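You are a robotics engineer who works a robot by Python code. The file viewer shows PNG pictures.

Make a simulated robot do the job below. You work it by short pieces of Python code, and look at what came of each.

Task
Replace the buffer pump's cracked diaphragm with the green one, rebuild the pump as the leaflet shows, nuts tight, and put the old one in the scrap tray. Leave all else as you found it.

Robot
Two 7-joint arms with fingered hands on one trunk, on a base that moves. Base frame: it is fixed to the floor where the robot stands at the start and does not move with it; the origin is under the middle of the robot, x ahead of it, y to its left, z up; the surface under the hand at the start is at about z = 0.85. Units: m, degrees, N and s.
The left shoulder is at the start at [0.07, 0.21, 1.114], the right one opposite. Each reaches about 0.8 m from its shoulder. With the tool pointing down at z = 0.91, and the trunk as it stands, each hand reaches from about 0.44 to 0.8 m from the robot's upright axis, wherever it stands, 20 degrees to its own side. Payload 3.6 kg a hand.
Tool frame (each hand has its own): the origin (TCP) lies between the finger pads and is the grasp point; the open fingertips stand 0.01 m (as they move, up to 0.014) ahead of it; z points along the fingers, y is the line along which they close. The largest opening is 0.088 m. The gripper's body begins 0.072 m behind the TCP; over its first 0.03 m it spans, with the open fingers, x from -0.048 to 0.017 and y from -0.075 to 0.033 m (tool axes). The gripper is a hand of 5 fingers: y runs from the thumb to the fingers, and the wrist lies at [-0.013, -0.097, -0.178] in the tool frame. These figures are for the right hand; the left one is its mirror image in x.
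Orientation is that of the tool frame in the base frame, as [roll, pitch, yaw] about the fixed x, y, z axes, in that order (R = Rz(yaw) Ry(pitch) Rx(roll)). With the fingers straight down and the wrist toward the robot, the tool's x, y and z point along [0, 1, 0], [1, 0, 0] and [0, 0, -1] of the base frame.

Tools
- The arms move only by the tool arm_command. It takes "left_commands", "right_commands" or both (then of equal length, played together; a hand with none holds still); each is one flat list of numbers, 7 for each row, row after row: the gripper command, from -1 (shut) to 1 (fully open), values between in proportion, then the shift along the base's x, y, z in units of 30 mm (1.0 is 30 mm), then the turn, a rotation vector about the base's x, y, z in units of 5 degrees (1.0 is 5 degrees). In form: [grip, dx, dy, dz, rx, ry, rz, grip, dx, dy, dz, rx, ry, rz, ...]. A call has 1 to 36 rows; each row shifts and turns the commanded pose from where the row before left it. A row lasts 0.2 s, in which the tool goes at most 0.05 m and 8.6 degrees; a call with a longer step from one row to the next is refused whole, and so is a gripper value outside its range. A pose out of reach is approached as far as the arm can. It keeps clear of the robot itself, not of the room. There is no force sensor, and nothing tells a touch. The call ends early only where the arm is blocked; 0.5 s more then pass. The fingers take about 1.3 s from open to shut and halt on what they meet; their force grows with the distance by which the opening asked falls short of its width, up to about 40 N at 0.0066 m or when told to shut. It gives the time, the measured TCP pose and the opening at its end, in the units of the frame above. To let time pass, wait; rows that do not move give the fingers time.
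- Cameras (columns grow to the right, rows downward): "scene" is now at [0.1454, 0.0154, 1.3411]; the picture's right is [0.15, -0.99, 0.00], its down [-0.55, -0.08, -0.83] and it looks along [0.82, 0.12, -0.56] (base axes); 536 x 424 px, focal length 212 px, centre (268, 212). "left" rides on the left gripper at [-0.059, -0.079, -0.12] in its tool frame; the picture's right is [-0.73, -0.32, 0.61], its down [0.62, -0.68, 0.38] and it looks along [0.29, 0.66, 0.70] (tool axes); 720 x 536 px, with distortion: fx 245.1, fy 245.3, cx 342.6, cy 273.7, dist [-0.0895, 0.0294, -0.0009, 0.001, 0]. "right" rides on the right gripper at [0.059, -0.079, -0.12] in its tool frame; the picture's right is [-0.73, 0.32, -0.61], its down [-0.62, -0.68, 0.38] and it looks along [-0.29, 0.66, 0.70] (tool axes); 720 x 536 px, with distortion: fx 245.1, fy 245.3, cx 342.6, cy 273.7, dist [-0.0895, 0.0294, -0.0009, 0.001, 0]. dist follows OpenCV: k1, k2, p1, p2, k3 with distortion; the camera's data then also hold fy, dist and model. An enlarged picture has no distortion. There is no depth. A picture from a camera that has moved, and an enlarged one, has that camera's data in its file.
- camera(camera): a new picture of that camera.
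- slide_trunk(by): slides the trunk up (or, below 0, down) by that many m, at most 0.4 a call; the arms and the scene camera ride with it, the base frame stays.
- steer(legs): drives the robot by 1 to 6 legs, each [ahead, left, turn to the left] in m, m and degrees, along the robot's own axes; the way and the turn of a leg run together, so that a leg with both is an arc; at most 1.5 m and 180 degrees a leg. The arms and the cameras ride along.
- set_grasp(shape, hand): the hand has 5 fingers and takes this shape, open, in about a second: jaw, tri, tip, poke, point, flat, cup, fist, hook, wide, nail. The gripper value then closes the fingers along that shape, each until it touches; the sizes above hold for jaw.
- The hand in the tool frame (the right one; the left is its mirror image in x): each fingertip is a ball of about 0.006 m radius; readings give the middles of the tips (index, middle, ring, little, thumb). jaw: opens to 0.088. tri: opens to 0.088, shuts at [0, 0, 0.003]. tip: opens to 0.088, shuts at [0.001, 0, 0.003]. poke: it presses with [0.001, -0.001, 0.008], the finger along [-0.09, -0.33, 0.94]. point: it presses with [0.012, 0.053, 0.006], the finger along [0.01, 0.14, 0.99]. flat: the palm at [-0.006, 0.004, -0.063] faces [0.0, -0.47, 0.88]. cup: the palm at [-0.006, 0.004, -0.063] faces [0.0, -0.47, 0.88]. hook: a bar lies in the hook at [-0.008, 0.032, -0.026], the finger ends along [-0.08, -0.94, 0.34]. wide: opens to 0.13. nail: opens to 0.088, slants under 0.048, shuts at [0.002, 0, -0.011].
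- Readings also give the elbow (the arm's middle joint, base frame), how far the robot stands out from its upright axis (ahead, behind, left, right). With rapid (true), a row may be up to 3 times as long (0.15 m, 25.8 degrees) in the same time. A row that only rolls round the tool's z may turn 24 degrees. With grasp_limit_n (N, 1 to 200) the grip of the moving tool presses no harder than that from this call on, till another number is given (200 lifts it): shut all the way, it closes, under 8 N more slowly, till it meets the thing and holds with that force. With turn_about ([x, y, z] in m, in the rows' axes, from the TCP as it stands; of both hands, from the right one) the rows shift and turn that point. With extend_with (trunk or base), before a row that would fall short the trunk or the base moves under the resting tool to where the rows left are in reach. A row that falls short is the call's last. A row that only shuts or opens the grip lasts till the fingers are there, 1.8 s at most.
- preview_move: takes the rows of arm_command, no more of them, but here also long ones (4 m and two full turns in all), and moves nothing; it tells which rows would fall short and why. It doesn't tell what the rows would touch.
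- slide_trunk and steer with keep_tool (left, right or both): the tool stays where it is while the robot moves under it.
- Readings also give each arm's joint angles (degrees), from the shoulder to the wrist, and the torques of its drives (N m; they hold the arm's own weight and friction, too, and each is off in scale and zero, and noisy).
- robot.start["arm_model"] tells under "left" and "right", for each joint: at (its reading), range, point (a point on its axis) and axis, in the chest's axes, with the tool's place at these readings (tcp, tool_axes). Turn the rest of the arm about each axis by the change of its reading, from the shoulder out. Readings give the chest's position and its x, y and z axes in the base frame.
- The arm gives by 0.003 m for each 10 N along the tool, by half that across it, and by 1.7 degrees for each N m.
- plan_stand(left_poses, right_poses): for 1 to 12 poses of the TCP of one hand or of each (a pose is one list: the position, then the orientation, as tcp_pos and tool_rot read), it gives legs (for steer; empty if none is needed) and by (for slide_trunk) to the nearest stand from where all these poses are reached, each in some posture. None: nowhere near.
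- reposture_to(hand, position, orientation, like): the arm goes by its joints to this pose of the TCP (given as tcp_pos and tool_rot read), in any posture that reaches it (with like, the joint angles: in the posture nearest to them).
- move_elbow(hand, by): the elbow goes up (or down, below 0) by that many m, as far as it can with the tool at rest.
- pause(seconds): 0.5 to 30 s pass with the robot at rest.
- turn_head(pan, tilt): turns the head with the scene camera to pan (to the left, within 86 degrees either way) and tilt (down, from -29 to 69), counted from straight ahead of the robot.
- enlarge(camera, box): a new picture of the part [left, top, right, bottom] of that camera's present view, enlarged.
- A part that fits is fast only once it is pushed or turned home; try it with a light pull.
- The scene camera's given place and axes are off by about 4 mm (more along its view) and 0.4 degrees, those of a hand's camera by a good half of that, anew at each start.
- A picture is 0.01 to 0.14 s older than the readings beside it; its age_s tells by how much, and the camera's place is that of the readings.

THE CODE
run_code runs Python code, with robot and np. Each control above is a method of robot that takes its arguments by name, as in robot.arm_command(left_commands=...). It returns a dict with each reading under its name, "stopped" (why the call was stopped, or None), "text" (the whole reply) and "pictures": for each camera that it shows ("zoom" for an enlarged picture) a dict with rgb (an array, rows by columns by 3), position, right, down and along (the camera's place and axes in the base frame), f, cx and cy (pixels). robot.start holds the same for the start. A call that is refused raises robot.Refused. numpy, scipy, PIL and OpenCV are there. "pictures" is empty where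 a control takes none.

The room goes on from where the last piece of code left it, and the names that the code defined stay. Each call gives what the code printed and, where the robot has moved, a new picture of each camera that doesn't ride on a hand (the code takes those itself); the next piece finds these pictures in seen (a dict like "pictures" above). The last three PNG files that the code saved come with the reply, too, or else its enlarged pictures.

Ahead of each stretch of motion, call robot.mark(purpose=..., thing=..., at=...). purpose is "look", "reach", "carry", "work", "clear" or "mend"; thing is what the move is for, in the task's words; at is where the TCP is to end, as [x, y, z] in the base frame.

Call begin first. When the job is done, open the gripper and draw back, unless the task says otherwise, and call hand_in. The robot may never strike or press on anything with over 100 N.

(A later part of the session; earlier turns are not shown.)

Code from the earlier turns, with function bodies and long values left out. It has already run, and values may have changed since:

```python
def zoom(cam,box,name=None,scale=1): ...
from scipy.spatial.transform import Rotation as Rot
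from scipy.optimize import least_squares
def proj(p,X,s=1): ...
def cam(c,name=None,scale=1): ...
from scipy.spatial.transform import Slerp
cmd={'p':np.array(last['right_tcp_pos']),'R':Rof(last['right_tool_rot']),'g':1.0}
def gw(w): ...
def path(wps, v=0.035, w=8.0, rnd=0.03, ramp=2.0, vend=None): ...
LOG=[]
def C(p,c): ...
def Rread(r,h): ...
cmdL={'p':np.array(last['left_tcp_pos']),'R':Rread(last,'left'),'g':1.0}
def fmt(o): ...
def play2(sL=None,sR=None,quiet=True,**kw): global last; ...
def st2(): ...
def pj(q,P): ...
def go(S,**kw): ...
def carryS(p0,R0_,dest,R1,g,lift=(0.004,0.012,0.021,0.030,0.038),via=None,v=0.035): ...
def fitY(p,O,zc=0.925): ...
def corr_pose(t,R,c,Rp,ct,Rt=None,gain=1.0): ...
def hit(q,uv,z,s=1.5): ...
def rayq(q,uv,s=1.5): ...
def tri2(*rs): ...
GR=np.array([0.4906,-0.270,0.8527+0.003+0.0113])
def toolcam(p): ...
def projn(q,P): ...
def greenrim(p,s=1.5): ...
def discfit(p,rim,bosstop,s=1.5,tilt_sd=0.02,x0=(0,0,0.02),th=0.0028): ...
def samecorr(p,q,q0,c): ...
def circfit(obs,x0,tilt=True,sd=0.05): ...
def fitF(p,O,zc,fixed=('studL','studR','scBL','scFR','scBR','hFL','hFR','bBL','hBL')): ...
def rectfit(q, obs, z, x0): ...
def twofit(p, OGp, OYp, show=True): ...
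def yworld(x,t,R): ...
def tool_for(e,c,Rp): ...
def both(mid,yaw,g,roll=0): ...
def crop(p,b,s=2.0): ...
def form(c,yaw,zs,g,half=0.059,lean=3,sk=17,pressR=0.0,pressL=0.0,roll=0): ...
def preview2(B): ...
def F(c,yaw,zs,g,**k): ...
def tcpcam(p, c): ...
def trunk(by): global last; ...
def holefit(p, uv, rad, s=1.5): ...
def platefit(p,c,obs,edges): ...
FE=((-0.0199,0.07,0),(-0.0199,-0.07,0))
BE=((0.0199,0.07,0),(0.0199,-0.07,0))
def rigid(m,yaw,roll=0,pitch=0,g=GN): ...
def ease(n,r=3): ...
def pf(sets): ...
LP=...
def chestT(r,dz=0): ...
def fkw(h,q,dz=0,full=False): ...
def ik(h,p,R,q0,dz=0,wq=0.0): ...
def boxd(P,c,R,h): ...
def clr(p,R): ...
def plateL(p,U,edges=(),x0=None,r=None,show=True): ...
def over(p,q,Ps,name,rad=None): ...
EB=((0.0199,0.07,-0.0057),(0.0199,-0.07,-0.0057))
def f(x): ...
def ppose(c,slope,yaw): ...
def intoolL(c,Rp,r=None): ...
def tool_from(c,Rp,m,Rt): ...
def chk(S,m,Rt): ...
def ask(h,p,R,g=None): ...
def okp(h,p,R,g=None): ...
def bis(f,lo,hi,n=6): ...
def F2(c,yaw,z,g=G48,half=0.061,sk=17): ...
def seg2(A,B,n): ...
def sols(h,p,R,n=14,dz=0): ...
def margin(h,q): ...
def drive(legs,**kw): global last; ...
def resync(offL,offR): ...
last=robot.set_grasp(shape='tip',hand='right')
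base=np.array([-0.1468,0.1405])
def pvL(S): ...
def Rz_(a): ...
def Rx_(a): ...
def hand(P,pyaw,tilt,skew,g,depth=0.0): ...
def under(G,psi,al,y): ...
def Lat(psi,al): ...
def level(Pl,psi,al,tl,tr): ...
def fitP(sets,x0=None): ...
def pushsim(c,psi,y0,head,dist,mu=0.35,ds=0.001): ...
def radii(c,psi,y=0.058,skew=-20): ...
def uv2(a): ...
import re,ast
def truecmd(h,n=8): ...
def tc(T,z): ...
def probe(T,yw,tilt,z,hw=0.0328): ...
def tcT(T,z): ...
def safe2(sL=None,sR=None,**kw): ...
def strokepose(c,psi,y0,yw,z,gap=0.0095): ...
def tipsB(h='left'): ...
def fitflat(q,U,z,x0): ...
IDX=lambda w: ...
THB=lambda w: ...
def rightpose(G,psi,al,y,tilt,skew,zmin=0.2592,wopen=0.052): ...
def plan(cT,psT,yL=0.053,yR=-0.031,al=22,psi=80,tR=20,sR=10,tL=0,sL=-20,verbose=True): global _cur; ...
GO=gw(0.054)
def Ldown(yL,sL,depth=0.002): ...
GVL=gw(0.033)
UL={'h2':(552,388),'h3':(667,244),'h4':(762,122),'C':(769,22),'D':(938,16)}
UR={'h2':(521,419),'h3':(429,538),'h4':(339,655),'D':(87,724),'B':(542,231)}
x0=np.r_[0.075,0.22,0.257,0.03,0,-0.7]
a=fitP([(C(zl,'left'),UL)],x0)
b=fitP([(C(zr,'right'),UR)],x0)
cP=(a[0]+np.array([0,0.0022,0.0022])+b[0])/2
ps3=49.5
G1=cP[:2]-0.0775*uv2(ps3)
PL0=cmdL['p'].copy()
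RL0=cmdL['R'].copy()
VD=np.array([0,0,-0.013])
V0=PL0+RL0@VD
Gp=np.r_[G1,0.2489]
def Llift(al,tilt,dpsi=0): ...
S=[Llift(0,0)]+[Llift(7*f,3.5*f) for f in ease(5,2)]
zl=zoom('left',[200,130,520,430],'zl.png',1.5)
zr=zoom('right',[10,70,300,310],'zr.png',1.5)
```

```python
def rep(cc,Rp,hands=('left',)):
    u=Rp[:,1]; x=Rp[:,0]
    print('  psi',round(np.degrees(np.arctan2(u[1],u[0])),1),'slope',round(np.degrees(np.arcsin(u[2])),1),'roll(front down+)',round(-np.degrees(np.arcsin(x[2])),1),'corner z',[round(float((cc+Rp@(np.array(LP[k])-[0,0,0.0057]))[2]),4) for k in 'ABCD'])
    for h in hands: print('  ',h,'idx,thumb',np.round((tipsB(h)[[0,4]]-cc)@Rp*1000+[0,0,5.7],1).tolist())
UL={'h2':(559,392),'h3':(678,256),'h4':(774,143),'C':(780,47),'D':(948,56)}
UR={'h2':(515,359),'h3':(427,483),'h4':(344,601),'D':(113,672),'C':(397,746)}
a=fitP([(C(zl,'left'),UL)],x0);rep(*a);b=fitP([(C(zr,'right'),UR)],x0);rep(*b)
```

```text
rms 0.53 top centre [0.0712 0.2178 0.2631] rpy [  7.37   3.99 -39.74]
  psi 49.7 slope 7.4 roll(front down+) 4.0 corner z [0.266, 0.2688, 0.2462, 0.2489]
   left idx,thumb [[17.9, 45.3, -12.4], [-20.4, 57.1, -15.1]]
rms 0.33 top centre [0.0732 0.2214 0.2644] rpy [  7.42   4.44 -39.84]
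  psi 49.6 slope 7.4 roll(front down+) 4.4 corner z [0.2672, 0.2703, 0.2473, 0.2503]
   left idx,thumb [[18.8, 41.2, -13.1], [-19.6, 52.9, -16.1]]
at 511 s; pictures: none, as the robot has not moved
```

```python
G1=(b[0]+b[1]@np.array([0,-0.0775,-0.0057]))[:2]*0.5+(a[0]+[0,0.0022,0.0022]+a[1]@np.array([0,-0.0775,-0.0057]))[:2]*0.5; print(G1-base,Gp[:2]-base)
def plan2(al=26,tL=12,dpsi=10,yR=-0.031,tR=22,sR=10):
    psi=ps3+dpsi; R0_=(cmd['p'],cmd['R'],GO); B=[];N=[]
    global _cur; _cur=((cmdL['p'],cmdL['R'],cmdL['g']),R0_)
    def add(name,L,Rr,n):
        global _cur
        B.extend(seg2(_cur,(L,Rr),n)); N.extend([name]*n); _cur=(L,Rr)
    Lh=Llift(al,tL,dpsi); add('lift',Lh,R0_,4)
    p,R,rel,lift=rightpose(G1,psi,al,yR,tR,sR,zmin=0.2605)
    add('Rabove',Lh,(p-R[:,2]*0.05,R,GO),6)
    add('Rdown',Lh,(p,R,GO),5)
    VL=Lh[0]+Lh[1]@VD; ax=np.r_[uv2(psi-90),0]
    def rot(h,ang,rang):
        V=h[0]+h[1]@VD; V=VL+Rot.from_rotvec(np.radians(ang)*ax).apply(V-VL); R_=Rot.from_rotvec(np.radians(rang)*ax).as_matrix()@h[1]; return (V-R_@VD,R_,h[2])
    Lv=rot(Lh,-al,-tL-3); Rv=rot((p,R,GVL),-al,-5)
    add('level',Lv,Rv,5)
    Z=Rz_(90-psi); P2=np.r_[base+[0.465,0.08+0.049],0.46]
    mv=lambda h:(P2+Z@(h[0]-VL),Z@h[1],h[2])
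    add('carry',mv(Lv),mv(Rv),12)
    t=preview2(B); out=[]
    for l in t.split('\n'):
        if 'short' in l:
            rows=re.search(r'short: row (.*?) \(',l).group(1); r0=int(re.findall(r'\d+',rows)[0])
            out.append((l[:5],rows,N[r0-1],re.search(r'\(row \d+: (.*?);',l).group(1)))
    q,e=ik('right',p,R,np.array(last['right_joint angles']),wq=0.002)
    return out or 'ok',rel,round(lift*1000,1),np.round(q)
for kw in(dict(),dict(dpsi=0),dict(dpsi=20),dict(tL=16),dict(tL=12,tR=15),dict(tL=12,tR=18,sR=5),dict(tL=12,tR=26,sR=5),dict(tL=12,tR=26,sR=0),dict(tL=20,tR=22)):
    print(kw,plan2(**kw))
```

```text
[0.1694 0.0224] [0.1708 0.0231]
{} ('ok', [[23.5, -27.8, -8.5], [-26.5, -36.5, -6.7]], np.float64(4.5), array([-23.,   6., -60.,  86., -67., -57., 116.]))
{'dpsi': 0} ('ok', [[23.5, -27.8, -8.5], [-26.5, -36.5, -6.7]], np.float64(4.5), array([-26.,   0., -55.,  83., -72., -60., 121.]))
{'dpsi': 20} ('ok', [[23.5, -27.8, -8.5], [-26.5, -36.5, -6.7]], np.float64(4.5), array([-19.,  11., -65.,  89., -61., -54., 111.]))
{'tL': 16} ('ok', [[23.5, -27.8, -8.5], [-26.5, -36.5, -6.7]], np.float64(4.5), array([-23.,   6., -60.,  86., -67., -57., 116.]))
{'tL': 12, 'tR': 15} ('ok', [[23.5, -29.4, -9.1], [-26.5, -37.8, -6.2]], np.float64(4.3), array([-25.,   2., -56.,  86., -65., -59., 105.]))
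{'tL': 12, 'tR': 18, 'sR': 5} ('ok', [[23.8, -30.7, -9.6], [-26.8, -34.9, -7.8]], np.float64(3.4), array([-26.,   1., -56.,  86., -66., -59., 112.]))
{'tL': 12, 'tR': 26, 'sR': 5} ('ok', [[23.8, -28.9, -9.7], [-26.8, -33.3, -8.5]], np.float64(3.1), array([-24.,   6., -60.,  85., -69., -56., 124.]))
{'tL': 12, 'tR': 26, 'sR': 0} ('ok', [[23.8, -31.0, -9.9], [-27.0, -31.0, -8.7]], np.float64(2.9), array([-25.,   3., -58.,  85., -68., -57., 125.]))
{'tL': 20, 'tR': 22} ('ok', [[23.5, -27.8, -8.5], [-26.5, -36.5, -6.7]], np.float64(4.5), array([-23.,   6., -60.,  86., -67., -57., 116.]))
at 511 s; pictures: scene
```

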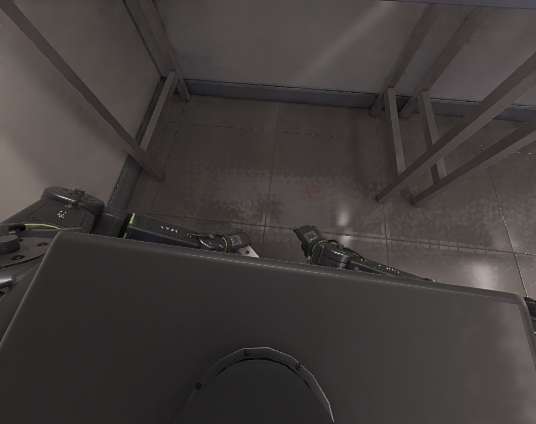

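```python
pl=cam('left','l.png',1.5); pr=cam('right','r.png',1.5); ps=cam('scene')
print(pl['position'],pr['position'])
print('left cam in right pic',proj(pr,np.array(pl['position']))*1.5,'right cam in left pic',proj(pl,np.array(pr['position']))*1.5,'in scene',proj(ps,np.array(pl['position'])),proj(ps,np.array(pr['position'])))
z=zoom('scene',[190,200,370,300],'zs.png',1.5)
print(proj(z,np.array(pl['position']))*1.5,proj(z,np.array(pr['position']))*1.5)
```

```text
[0.0055 0.2845 0.3736] [0.0267 0.0728 0.4705]
left cam in right pic [[-2720.4505 -2308.6812]] right cam in left pic [[ -502850.4803 -2061387.4276]] in scene [[223.9382 270.1402]] [[302.2296 269.5846]]
[[151.6082 407.936 ]] [[501.3676 405.4536]]
at 511 s; pictures: l.png, r.png, zs.png
```

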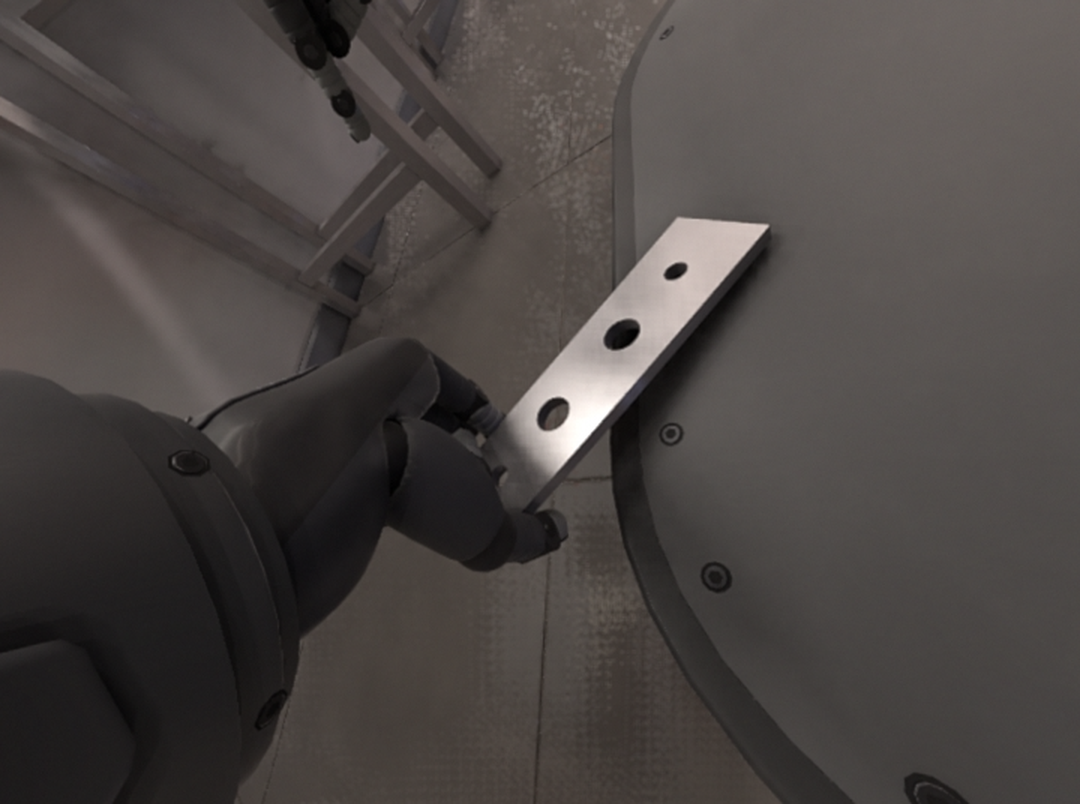

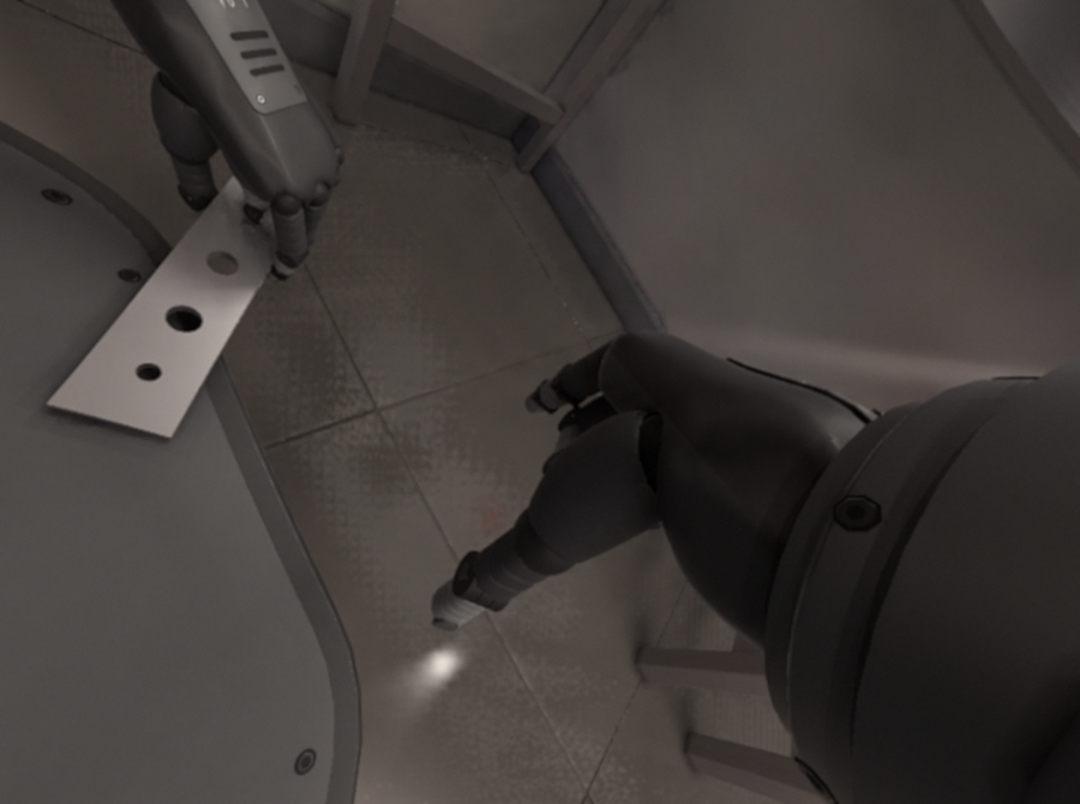

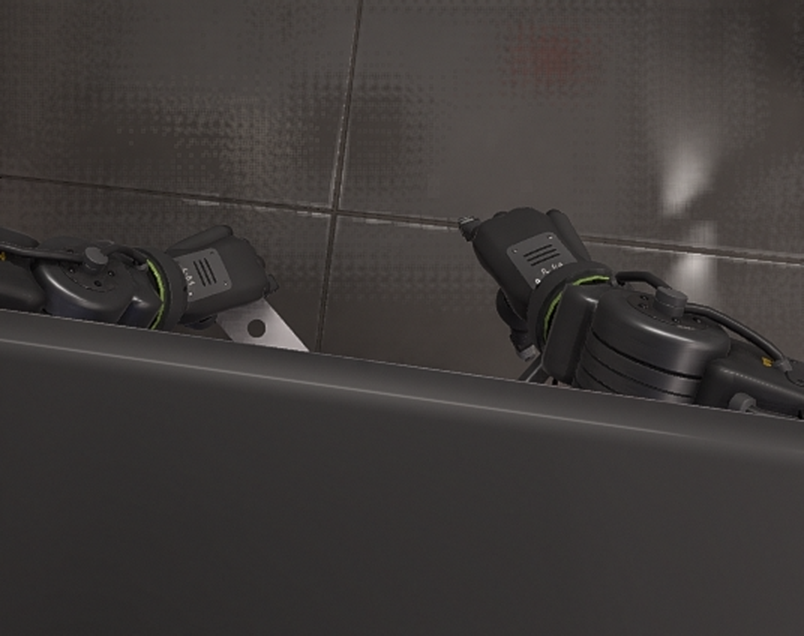

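```python
CL_=np.array([-0.059,-0.079,-0.12]); CR_=np.array([0.059,-0.079,-0.12])
def camgap(L,Rr): return np.linalg.norm(L[0]+L[1]@CL_-Rr[0]-Rr[1]@CR_)
for kw in(dict(al=26,tL=8,dpsi=10,yR=-0.033,tR=32,sR=12),dict(al=26,tL=8,dpsi=15,yR=-0.033,tR=30,sR=16),dict(al=26,tL=7,dpsi=15,yR=-0.033,tR=34,sR=10),dict(al=28,tL=10,dpsi=15,yR=-0.035,tR=36,sR=10)):
    Lh=Llift(kw['al'],kw['tL'],kw['dpsi']); p,R,rel,lift=rightpose(G1,ps3+kw['dpsi'],kw['al'],kw['yR'],kw['tR'],kw['sR'],zmin=0.2595)
    print(kw,round(camgap(Lh,(p,R)),4),rel,plan2(**kw))
```

```text
{'al': 26, 'tL': 8, 'dpsi': 10, 'yR': -0.033, 'tR': 32, 'sR': 12} 0.0532 [[23.3, -26.7, -7.2], [-26.4, -37.4, -7.1]] ('ok', [[23.3, -26.7, -6.0], [-26.4, -37.4, -6.0]], np.float64(6.2), array([-20.,  11., -65.,  85., -74., -52., 132.]))
{'al': 26, 'tL': 8, 'dpsi': 15, 'yR': -0.033, 'tR': 30, 'sR': 16} 0.0555 [[22.9, -25.5, -6.0], [-25.9, -39.6, -5.8]] ('ok', [[22.9, -25.5, -4.9], [-25.9, -39.6, -4.7]], np.float64(7.4), array([-17.,  15., -69.,  87., -71., -50., 126.]))
{'al': 26, 'tL': 7, 'dpsi': 15, 'yR': -0.033, 'tR': 34, 'sR': 10} 0.0561 [[23.5, -27.1, -7.8], [-26.5, -36.0, -7.8]] ('ok', [[23.5, -27.1, -6.7], [-26.5, -36.0, -6.7]], np.float64(5.4), array([-19.,  13., -66.,  86., -74., -49., 134.]))
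{'al': 28, 'tL': 10, 'dpsi': 15, 'yR': -0.035, 'tR': 36, 'sR': 10} 0.0561 [[23.5, -29.1, -8.3], [-26.5, -38.0, -8.3]] ('ok', [[23.5, -29.1, -7.1], [-26.5, -38.0, -7.2]], np.float64(5.0), array([-19.,  14., -67.,  85., -77., -48., 138.]))
at 511 s; pictures: scene
```

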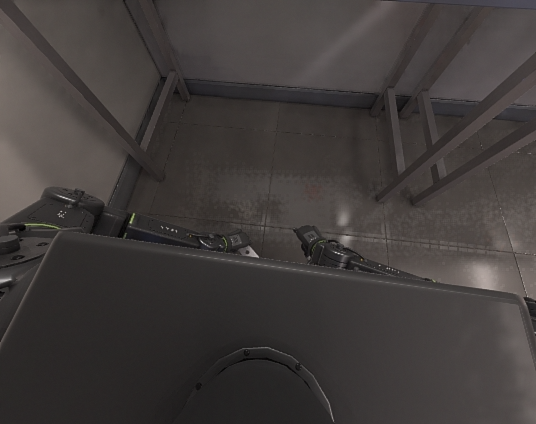

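```python
AL,TL,DP,YR,TR,SR=27,8,12,-0.033,34,10
psi4=ps3+DP
pR,RR,rel,lift=rightpose(G1,psi4,AL,YR,TR,SR,zmin=0.2598)
SL=[Llift(7+(AL-7)*f,3.5+(TL-3.5)*f,DP*f) for f in ease(11,3)]
SR_=path([(pR-RR[:,2]*0.075+[0.015,-0.02,0],RR,GO),(pR-RR[:,2]*0.028,RR,GO)],v=0.018,w=6.5,rnd=0.02)
print(len(SL),len(SR_),rel)
SL=SL+[SL[-1]]*(len(SR_)-len(SL))
print('cam gap',np.round([camgap(l,r) for l,r in zip(SL,SR_)],3))
robot.mark(purpose='mend',thing='steel plate',at=[float(x) for x in SR_[-1][0]])
safe2(SL,SR_)
st2(); print(np.round(np.array(last['left_fingertips'])*1000,1).tolist())
zl=zoom('left',[220,130,540,430],'zl.png',1.5)
zr=zoom('right',[130,120,470,430],'zr.png',1.5)
```

```text
11 15 [[23.5, -27.3, -8.3], [-26.5, -36.2, -8.2]]
cam gap [0.234 0.225 0.212 0.198 0.184 0.17  0.156 0.142 0.129 0.118 0.106 0.092 0.078 0.069 0.066]
left 515.2 [0.0769, 0.2644, 0.2945] -cmd [-0.1  0.7 -1.4] rot [-0.  -0.  -0.2] w 0.0279 [[-0.6, 19.5, 2.8], [0.0, -21.4, 2.4]] [30.0, 49.4, -110.0, 116.6, -24.6, -52.5, 71.6]
right 515.2 [0.0338, 0.1876, 0.2875] -cmd [-0.6  0.5 -1.2] rot [-0.1  0.2 -0. ] w 0.0552 [[0.5, 32.7, 3.8], [-0.4, -34.3, 3.0]] [-23.1, 15.7, -64.9, 92.9, -73.3, -52.0, 131.3]
[[-0.6, 19.5, 2.8], [7.7, -3.4, -42.1], [20.8, -4.6, -47.7], [31.2, -6.9, -52.5], [0.0, -21.4, 2.4]]
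at 515 s; pictures: scene, zl.png, zr.png
```

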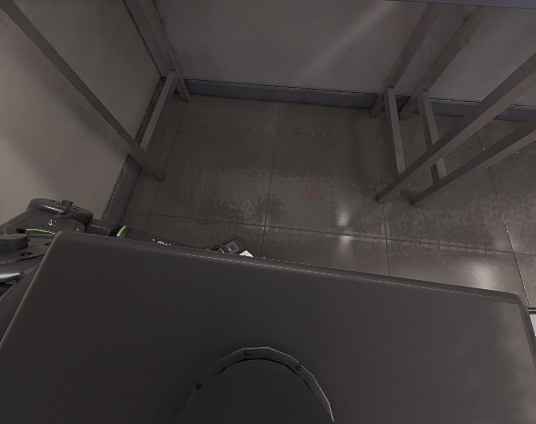

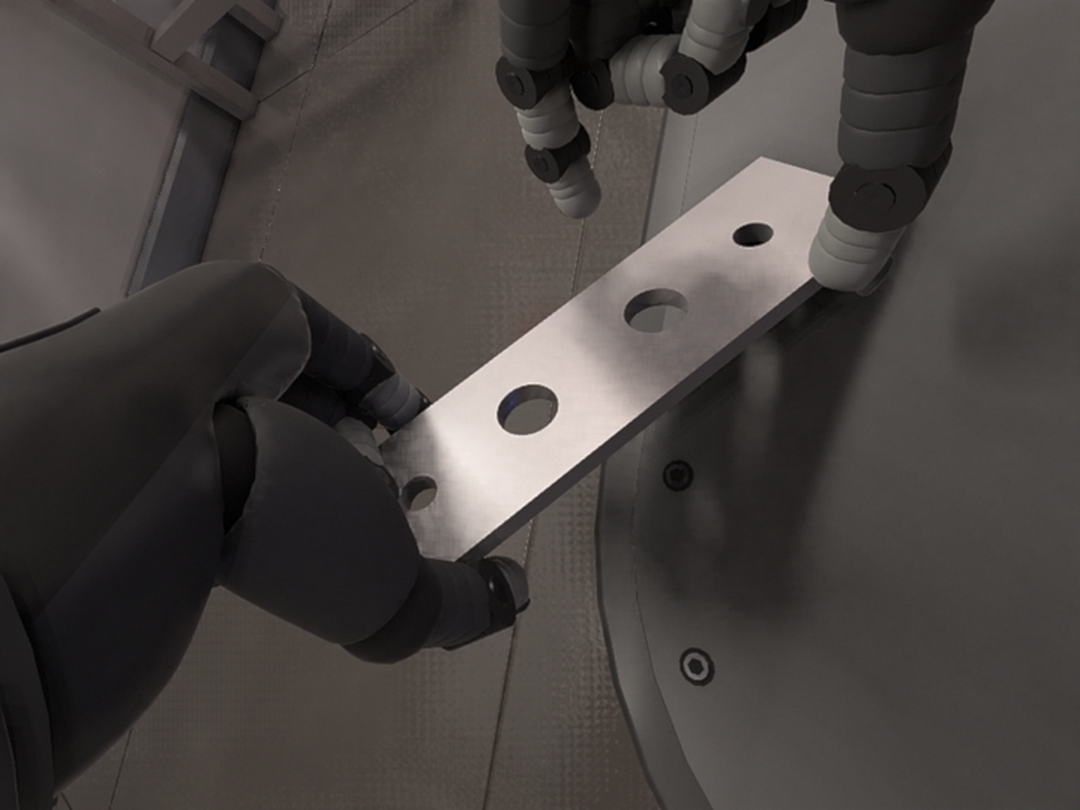

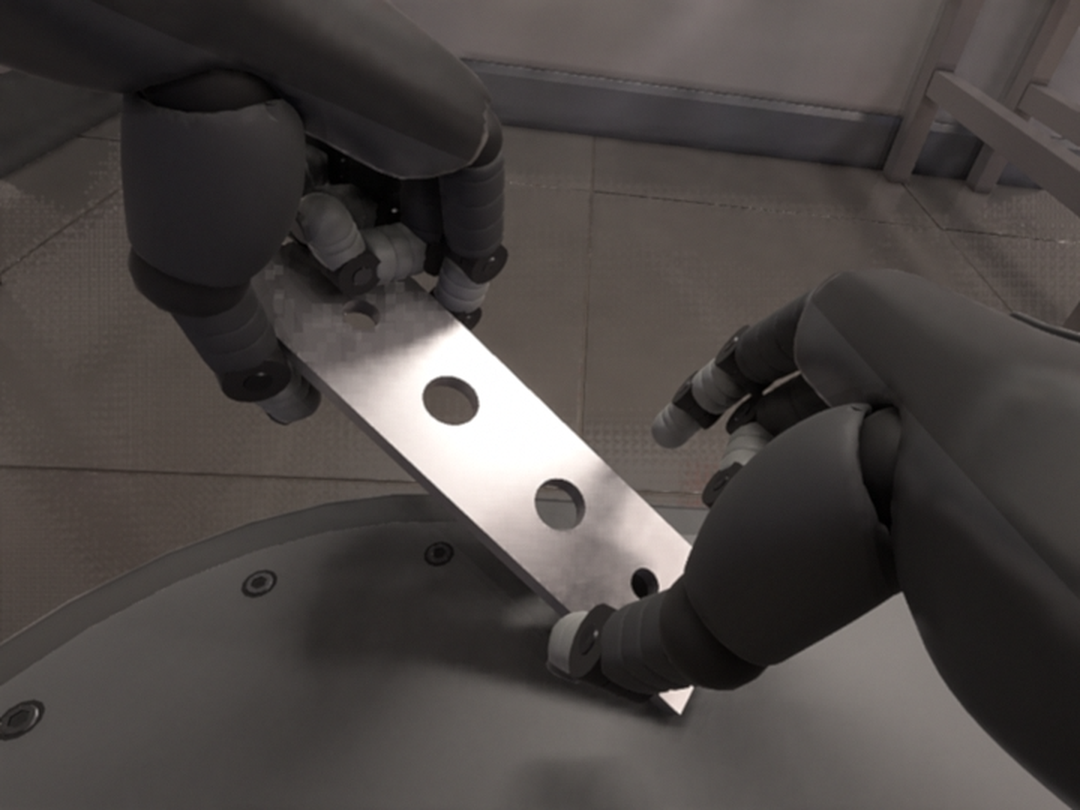

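```python
UL={'h1':(419,494),'h2':(527,409),'h3':(656,310),'h4':(753,235),'C':(763,156)}
UR={'h1':(360,316),'h2':(451,400),'h3':(560,504),'D':(680,714)}
x0=np.r_[0.056,0.225,0.288,Rot.from_matrix(Rz_(-28)@Rx_(27)).as_rotvec()]
a=fitP([(C(zl,'left'),UL)],x0);rep(*a,hands=('left','right'));b=fitP([(C(zr,'right'),UR)],x0);rep(*b,hands=('left','right'))
```

```text
rms 0.54 top centre [0.0536 0.2219 0.2873] rpy [ 26.83   0.64 -30.59]
  psi 59.1 slope 26.8 roll(front down+) 0.6 corner z [0.317, 0.3174, 0.2471, 0.2475]
   left idx,thumb [[17.2, 40.7, -10.7], [-22.5, 50.4, -13.8]]
   right idx,thumb [[32.2, -27.5, 20.4], [-33.1, -42.4, 20.3]]
rms 0.39 top centre [0.0528 0.2227 0.2889] rpy [ 26.65  -1.39 -31.25]
  psi 59.5 slope 26.6 roll(front down+) -1.4 corner z [0.319, 0.318, 0.2495, 0.2485]
   left idx,thumb [[17.9, 39.7, -12.4], [-21.8, 49.6, -14.1]]
   right idx,thumb [[33.7, -28.7, 17.9], [-31.7, -43.2, 20.1]]
at 515 s; pictures: none, as the robot has not moved
```

```python
cmd['p']=truecmd('right',4)
RR=cmd['R']; zt=RR[:,2]
ft=np.array(last['right_fingertips'])[[0,4]]; low=(cmd['p']+ft@RR.T)[:,2]; print(low)
d=(low.min()-0.2597)/-zt[2]; print(d)
pR=cmd['p']+zt*d
S=[(cmd['p']+zt*d*f,RR,GO) for f in ease(7,2)]
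robot.mark(purpose='mend',thing='steel plate',at=[float(x) for x in pR])
safe2(None,S,grasp_limit_n=4)
rep(*b,hands=('right',)); print(tipsB('right')[[0,4],2])
GVR=gw(0.027)
play2(None,[(pR,RR,GVR)],grasp_limit_n=4)
st2(); print(np.round(np.array(last['right_fingertips'])*1000,1).tolist())
zl=zoom('left',[220,130,540,430],'zl.png',1.5)
zr=zoom('right',[130,120,470,430],'zr.png',1.5)
```

```text
right true-cmd mm [ 0.5 -0.5 -0.2] rot [ 0.48  0.4  -0.51] reading-true [-1.1  1.  -0.9]
[0.2887 0.2824]
0.027385756983722594
  psi 59.5 slope 26.6 roll(front down+) -1.4 corner z [0.319, 0.318, 0.2495, 0.2485]
   right idx,thumb [[33.5, -24.9, -8.5], [-31.9, -39.4, -6.4]]
[0.2658 0.2596]
left 518.4 [0.0769, 0.2644, 0.2946] -cmd [-0.1  0.7 -1.3] rot [-0.  -0.  -0.2] w 0.0279 [[-0.6, 19.5, 2.8], [0.0, -21.4, 2.4]] [30.0, 49.3, -110.0, 116.5, -24.7, -52.5, 71.7]
right 518.4 [0.0417, 0.2006, 0.2657] -cmd [-0.5  0.6 -0. ] rot [ 0.1  0.2 -0.1] w 0.0327 [[0.1, 21.1, 2.9], [0.1, -23.7, 1.5]] [-19.9, 12.4, -66.0, 85.4, -74.4, -51.4, 135.4]
[[0.1, 21.1, 2.9], [-6.6, -3.3, -45.8], [-20.7, -6.9, -50.5], [-30.9, -6.4, -55.3], [0.1, -23.7, 1.5]]
at 518 s; pictures: scene, zl.png, zr.png
```

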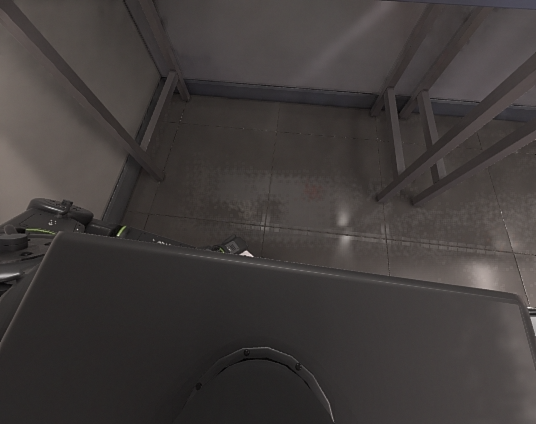

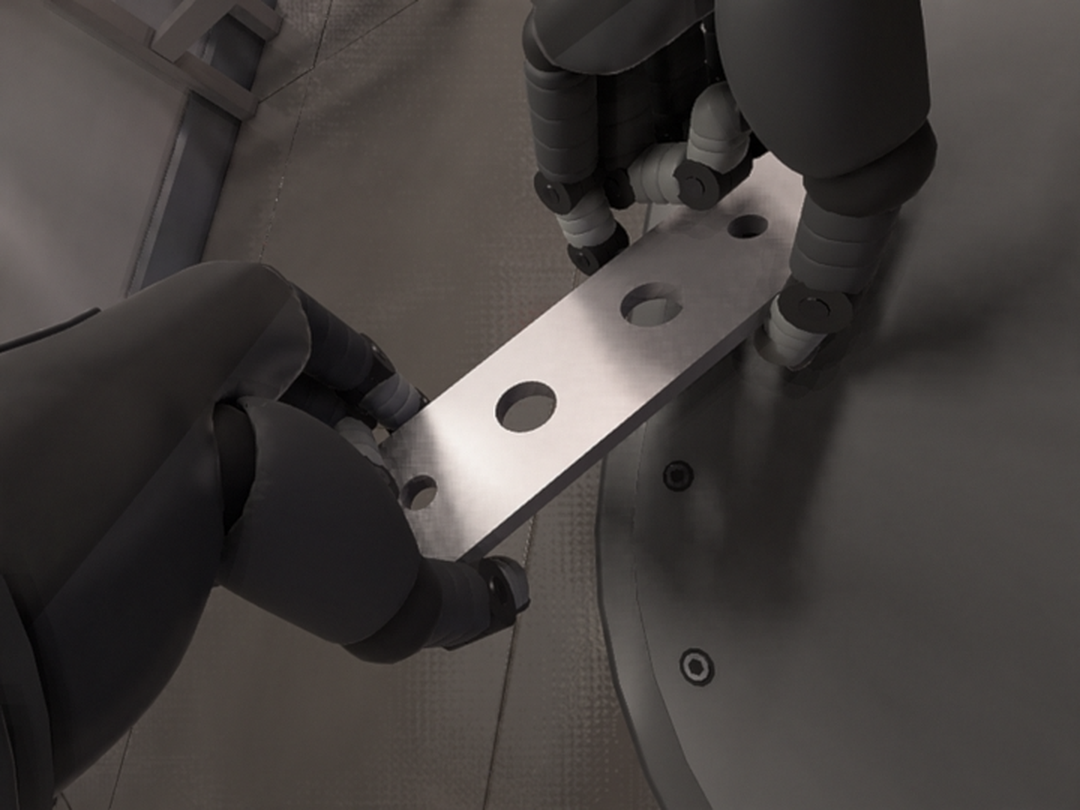

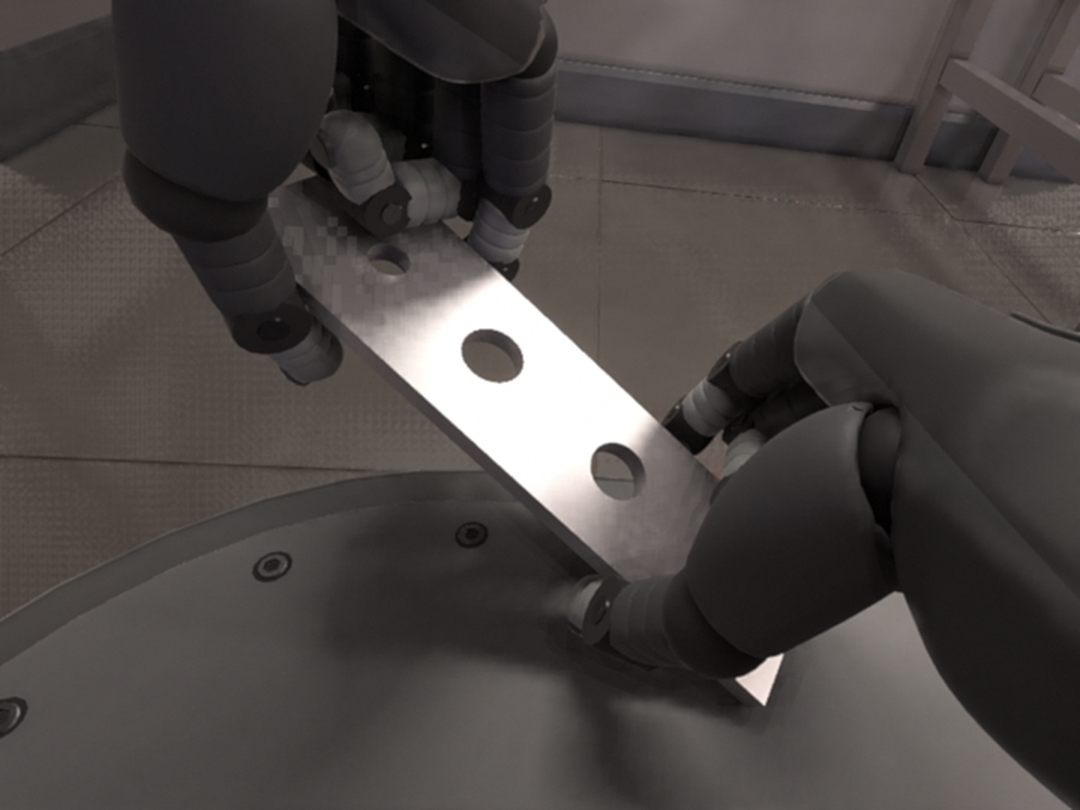

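```python
UL={'h1':(419,493),'h2':(526,406),'h3':(652,304),'h4':(747,227)}
UR={'h1':(388,261),'h2':(492,355),'h3':(617,471),'D':(765,705)}
def fitE(q,U,edges,x0):
    def f(x):
        Rp=Rot.from_rotvec(x[3:]).as_matrix(); o=[]
        for k,u in U.items(): o+=list(pj(q,x[:3]+Rp@np.array(LP[k]))*1.5-np.array(u))
        for (A,B_),u in edges:
            a=pj(q,x[:3]+Rp@np.array(A))*1.5;b=pj(q,x[:3]+Rp@np.array(B_))*1.5;d=(b-a)/np.linalg.norm(b-a);w=np.array(u)-a
            o.append(d[0]*w[1]-d[1]*w[0])
        return o
    s=least_squares(f,x0,x_scale=[1e-3]*3+[1e-2]*3); Rp=Rot.from_rotvec(s.x[3:]).as_matrix()
    print('rms',round(float(np.sqrt(np.mean(s.fun**2))),2),'top centre',np.round(s.x[:3],4)); return s.x[:3],Rp
print(FE,BE,EB)
EF=(LP['A'],LP['C']); EK=(LP['B'],LP['D']); EKb=((-0.0199,0.0775,-0.0057),(-0.0199,-0.0775,-0.0057))
a=fitE(C(zl,'left'),UL,[(EF,(440,395)),(EF,(640,237)),(EK,(470,548)),(EK,(770,299)),(EKb,(485,556)),(EKb,(755,331))],x0);rep(*a,hands=('left','right'))
b=fitE(C(zr,'right'),UR,[(EF,(520,291)),(EF,(660,423)),(EK,(320,303)),(EK,(625,578)),(EKb,(345,342)),(EKb,(595,572))],x0);rep(*b,hands=('left','right'))
```

```text
((-0.0199, 0.07, 0), (-0.0199, -0.07, 0)) ((0.0199, 0.07, 0), (0.0199, -0.07, 0)) ((0.0199, 0.07, -0.0057), (0.0199, -0.07, -0.0057))
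rms 0.53 top centre [0.0538 0.2209 0.2887]
  psi 60.8 slope 26.7 roll(front down+) -0.8 corner z [0.3186, 0.3181, 0.2491, 0.2485]
   left idx,thumb [[17.3, 40.5, -12.2], [-22.1, 51.1, -14.8]]
   right idx,thumb [[19.9, -27.1, -7.1], [-24.2, -35.4, -5.7]]
rms 1.02 top centre [0.0526 0.2218 0.2897]
  psi 60.0 slope 25.6 roll(front down+) -0.8 corner z [0.3184, 0.3178, 0.2513, 0.2508]
   left idx,thumb [[18.2, 40.4, -12.5], [-21.3, 50.6, -14.6]]
   right idx,thumb [[21.6, -27.2, -8.6], [-22.3, -36.1, -7.0]]
at 518 s; pictures: none, as the robot has not moved
```

```python
def avgpose(a,b): return (a[0]+b[0])/2,Slerp([0,1],Rot.from_matrix([a[1],b[1]]))(0.5).as_matrix()
cP,RP=avgpose(a,b)
cmdL['p']=truecmd('left',3); cmd['p']=truecmd('right',3)
def hinge(h,cP,RP):
    t=np.array(last[h+'_tcp_pos']);R=Rread(last,h); o=cP-0.0057*RP[:,2]; s=((t-o)@R[:,0])/(RP[:,1]@R[:,0]); return (o+s*RP[:,1]-t)@R,s
def grab(cP,RP):
    global GR
    GR={}
    for h,c in(('left',cmdL),('right',cmd)):
        v,s=hinge(h,cP,RP); GR[h]=dict(v=v,P=(c['p']+c['R']@v-cP)@RP,R=RP.T@c['R'],g=c['g']); print(h,'hinge in tool',np.round(v*1000,1),'at y',round(s*1000,1))
def both(c,Rp,dL=0,dR=0):
    out=[]
    for h,d in(('left',dL),('right',dR)):
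        k=GR[h]; R=Rp@k['R']@Rot.from_euler('y',d,degrees=True).as_matrix(); out.append((c+Rp@k['P']-R@k['v'],R,k['g']))
    return tuple(out)
grab(cP,RP)
u=RP[:,1]; psi5=np.degrees(np.arctan2(u[1],u[0])); RPl=Rz_(psi5-90)
PLg=cP+RP@GR['left']['P']
def lv(f,dL=14,dR=12):
    Rp=Slerp([0,1],Rot.from_matrix([RP,RPl]))(f).as_matrix(); return both(PLg+[0,0,0.004*f]-Rp@GR['left']['P'],Rp,dL*f,dR*f)
E=lv(1)
for h in E: print('tool z in plate frame',np.round(h[1][:,2]@RPl,3),'tool y',np.round(h[1][:,1]@RPl,3))
B=[lv(f) for f in ease(8,2.5)]
print([round(camgap(*x),3) for x in B]); print(preview2(B))
```

```text
left true-cmd mm [0.3 0.2 0.1] rot [ 0.62 -0.56  1.03] reading-true [-0.5  0.5 -1.3]
right true-cmd mm [0.3 0.1 0.1] rot [0.   0.07 0.64] reading-true [-0.8  0.4 -0.1]
left hinge in tool [ -0.    0.8 -11.6] at y 50.0
right hinge in tool [ 0.  -0.2 -5. ] at y -32.3
tool z in plate frame [ 0.042 -0.079 -0.996] tool y [ 0.97  -0.237  0.06 ]
tool z in plate frame [-0.065  0.336 -0.94 ] tool y [0.982 0.189 0.   ]
[np.float64(0.055), np.float64(0.055), np.float64(0.055), np.float64(0.055), np.float64(0.056), np.float64(0.057), np.float64(0.058), np.float64(0.058)]
every row is in reach
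left fingertips at the last pose, as now bent (base frame): [[0.091, 0.248, 0.298], [0.079, 0.272, 0.341], [0.088, 0.284, 0.346], [0.093, 0.293, 0.35], [0.061, 0.276, 0.296]]
right fingertips at the last pose, as now bent (base frame): [[0.057, 0.186, 0.303], [0.027, 0.172, 0.346], [0.019, 0.158, 0.347], [0.016, 0.148, 0.347], [0.014, 0.2, 0.304]]
at 518 s; pictures: scene
```

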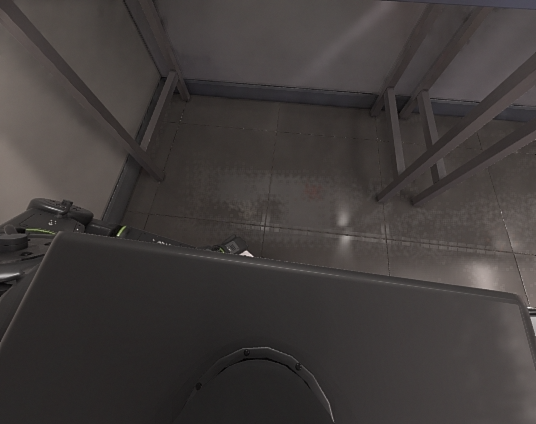

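```python
robot.mark(purpose='mend',thing='steel plate',at=[float(x) for x in B[-1][1][0]])
safe2([x[0] for x in B],[x[1] for x in B])
st2(); print(np.round(np.array(last['left_fingertips'])*1000,1).tolist(),np.round(np.array(last['right_fingertips'])*1000,1).tolist())
zl=zoom('left',[220,130,540,430],'zl.png',1.5)
zr=zoom('right',[130,120,470,430],'zr.png',1.5)
```

```text
left 520.4 [0.0764, 0.2619, 0.2997] -cmd [-0.1  0.5 -0.1] rot [ 0.2 -0.   0.1] w 0.0275 [[-0.4, 18.3, 2.7], [0.0, -21.4, 2.4]] [28.0, 54.6, -106.1, 114.8, -30.9, -35.9, 82.5]
right 520.4 [0.0374, 0.1917, 0.3047] -cmd [ 0.2  0.2 -0.8] rot [ 0.  -0.2  0. ] w 0.0303 [[0.7, 17.8, 3.2], [-0.3, -21.7, 1.6]] [-23.6, 11.5, -62.7, 100.9, -55.9, -62.5, 103.9]
[[-0.4, 18.3, 2.7], [7.7, -3.4, -42.1], [20.8, -4.6, -47.7], [31.2, -6.9, -52.5], [0.0, -21.4, 2.4]] [[0.7, 17.8, 3.2], [-7.0, -3.2, -46.1], [-20.9, -5.0, -51.6], [-31.5, -4.6, -57.2], [-0.3, -21.7, 1.6]]
at 520 s; pictures: scene, zl.png, zr.png
```

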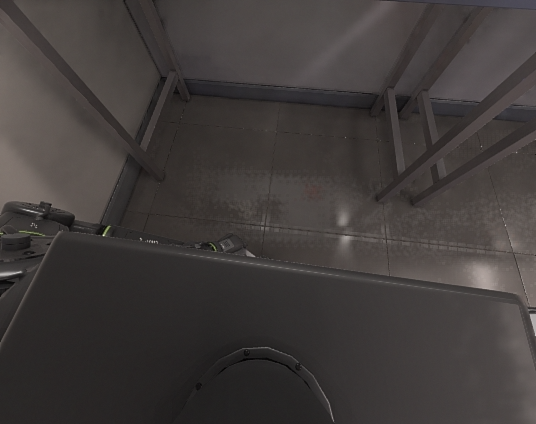

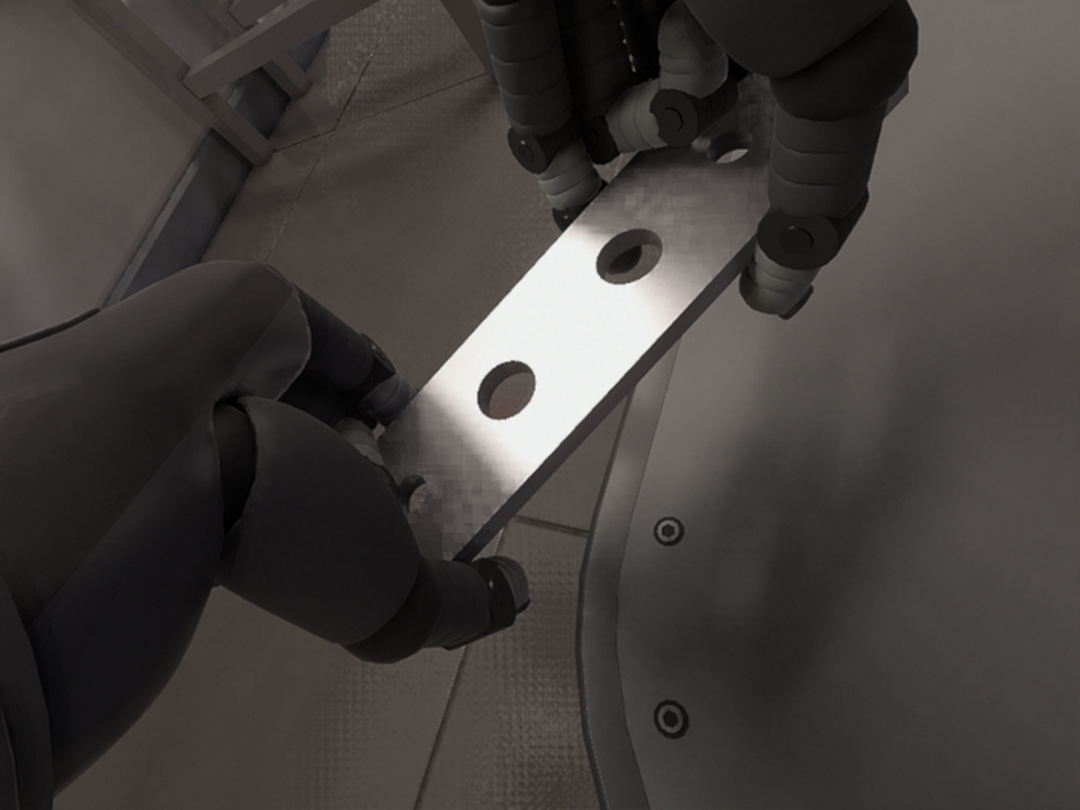

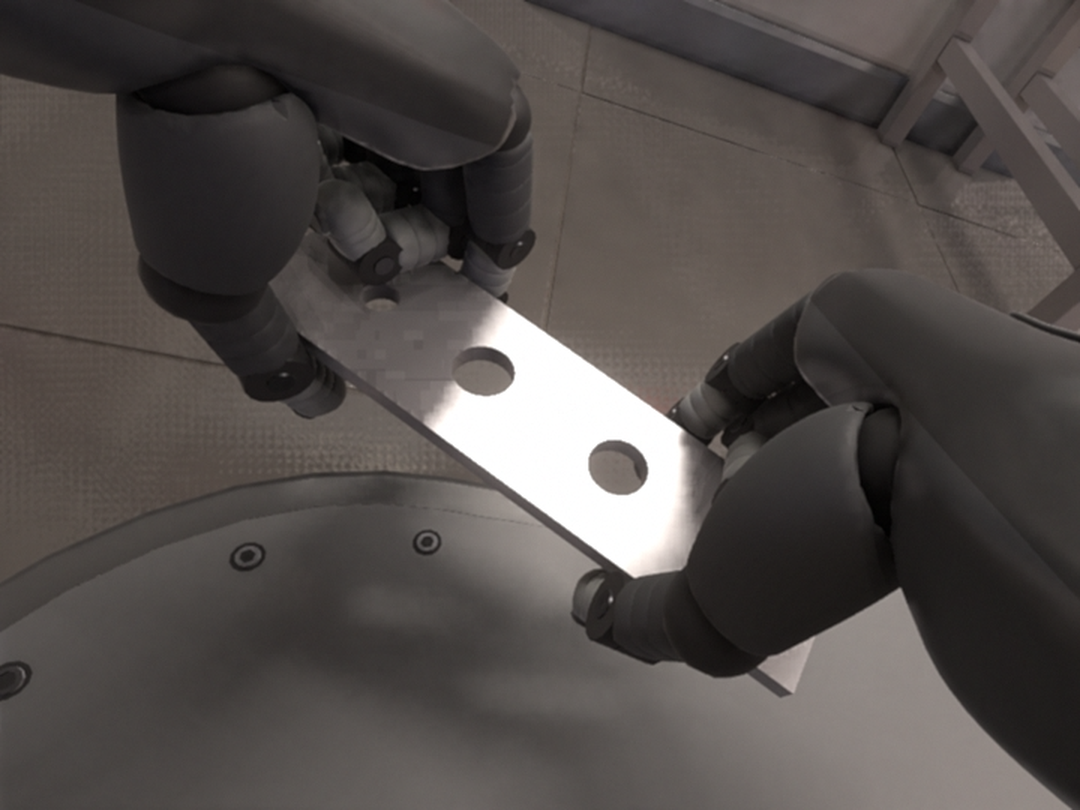

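```python
UL={'h2':(506,390),'h3':(629,256),'h4':(729,148)}
UR={'h1':(381,298),'h2':(484,371),'h3':(618,467),'D':(792,691)}
x0=np.r_[0.056,0.222,0.315,Rot.from_matrix(Rz_(-30)).as_rotvec()]
a=fitE(C(zl,'left'),UL,[(EF,(430,380)),(EF,(590,204)),(EK,(480,530)),(EK,(745,244)),(EKb,(490,541)),(EKb,(735,280))],x0);rep(*a,hands=('left','right'))
b=fitE(C(zr,'right'),UR,[(EF,(520,314)),(EF,(660,412)),(EK,(330,357)),(EK,(630,575)),(EKb,(360,391)),(EKb,(595,564))],x0);rep(*b,hands=('left','right'))
```

```text
rms 0.53 top centre [0.0513 0.2162 0.3186]
  psi 62.1 slope 1.7 roll(front down+) -2.5 corner z [0.3161, 0.3143, 0.3115, 0.3097]
   left idx,thumb [[17.4, 46.1, -17.0], [-20.8, 56.9, -17.6]]
   right idx,thumb [[15.7, -24.0, -10.9], [-22.9, -31.8, -7.9]]
rms 0.71 top centre [0.0526 0.2181 0.3178]
  psi 61.4 slope 0.6 roll(front down+) -4.8 corner z [0.3146, 0.3113, 0.3129, 0.3096]
   left idx,thumb [[15.9, 44.4, -15.9], [-22.4, 54.8, -14.8]]
   right idx,thumb [[15.2, -25.8, -11.1], [-23.2, -34.1, -6.8]]
at 520 s; pictures: none, as the robot has not moved
```

```python
def onplane(q,uv,h,x):
    t=np.array(last[h+'_tcp_pos']);R=Rread(last,h); p,d=rayq(q,uv); p=(p-t)@R; d=d@R; return np.round((p+d*(x-p[0])/d[0])*1000,1)
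qL=C(zl,'left');qR=C(zr,'right')
print('right hand: thumb IP',onplane(qL,(797,238),'right',0.009),'idx PIP',onplane(qL,(527,152),'right',0.008),'idx DIP',onplane(qL,(564,217),'right',0.007),'mid DIP',onplane(qL,(671,120),'right',0.0),'mid PIP',onplane(qL,(597,142),'right',-0.002))
print('left hand: thumb IP',onplane(qR,(281,379),'left',-0.009),'idx PIP',onplane(qR,(514,248),'left',-0.008),'mid DIP',onplane(qR,(382,264),'left',0.0))
for h in('left','right'):
    t=np.array(last[h+'_tcp_pos']);R=Rread(last,h)
    for cc,Rp in(a,b):
        E=[]
        for sx in(1,-1):
            o=cc+Rp@np.array([sx*0.0199,0,-0.0057]); s=((t-o)@R[:,0])/(Rp[:,1]@R[:,0]); E.append(np.round((o+s*Rp[:,1]-t)@R*1000,1)[1:].tolist())
        print(h,'lower edges idx/thumb',E)
zl2=zoom('left',[340,130,500,260],'zl2.png',1.5); zr2=zoom('right',[150,180,320,300],'zr2.png',1.5)
```

```text
right hand: thumb IP [  9.  -32.6 -19.4] idx PIP [  8.   31.3 -29.6] idx DIP [  7.   25.4 -12.6] mid DIP [  0.   -3.1 -34.6] mid PIP [ -2.   18.9 -27.7]
left hand: thumb IP [ -9.  -28.1 -17. ] idx PIP [ -8.   33.5 -27.4] mid DIP [ -0.    1.8 -29.4]
left lower edges idx/thumb [[20.7, -14.3], [-20.6, -15.3]]
left lower edges idx/thumb [[21.6, -13.4], [-19.5, -12.5]]
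right lower edges idx/thumb [[20.8, -8.7], [-19.4, -6.8]]
right lower edges idx/thumb [[20.8, -9.2], [-19.3, -5.8]]
at 520 s; pictures: zl2.png, zr2.png
```

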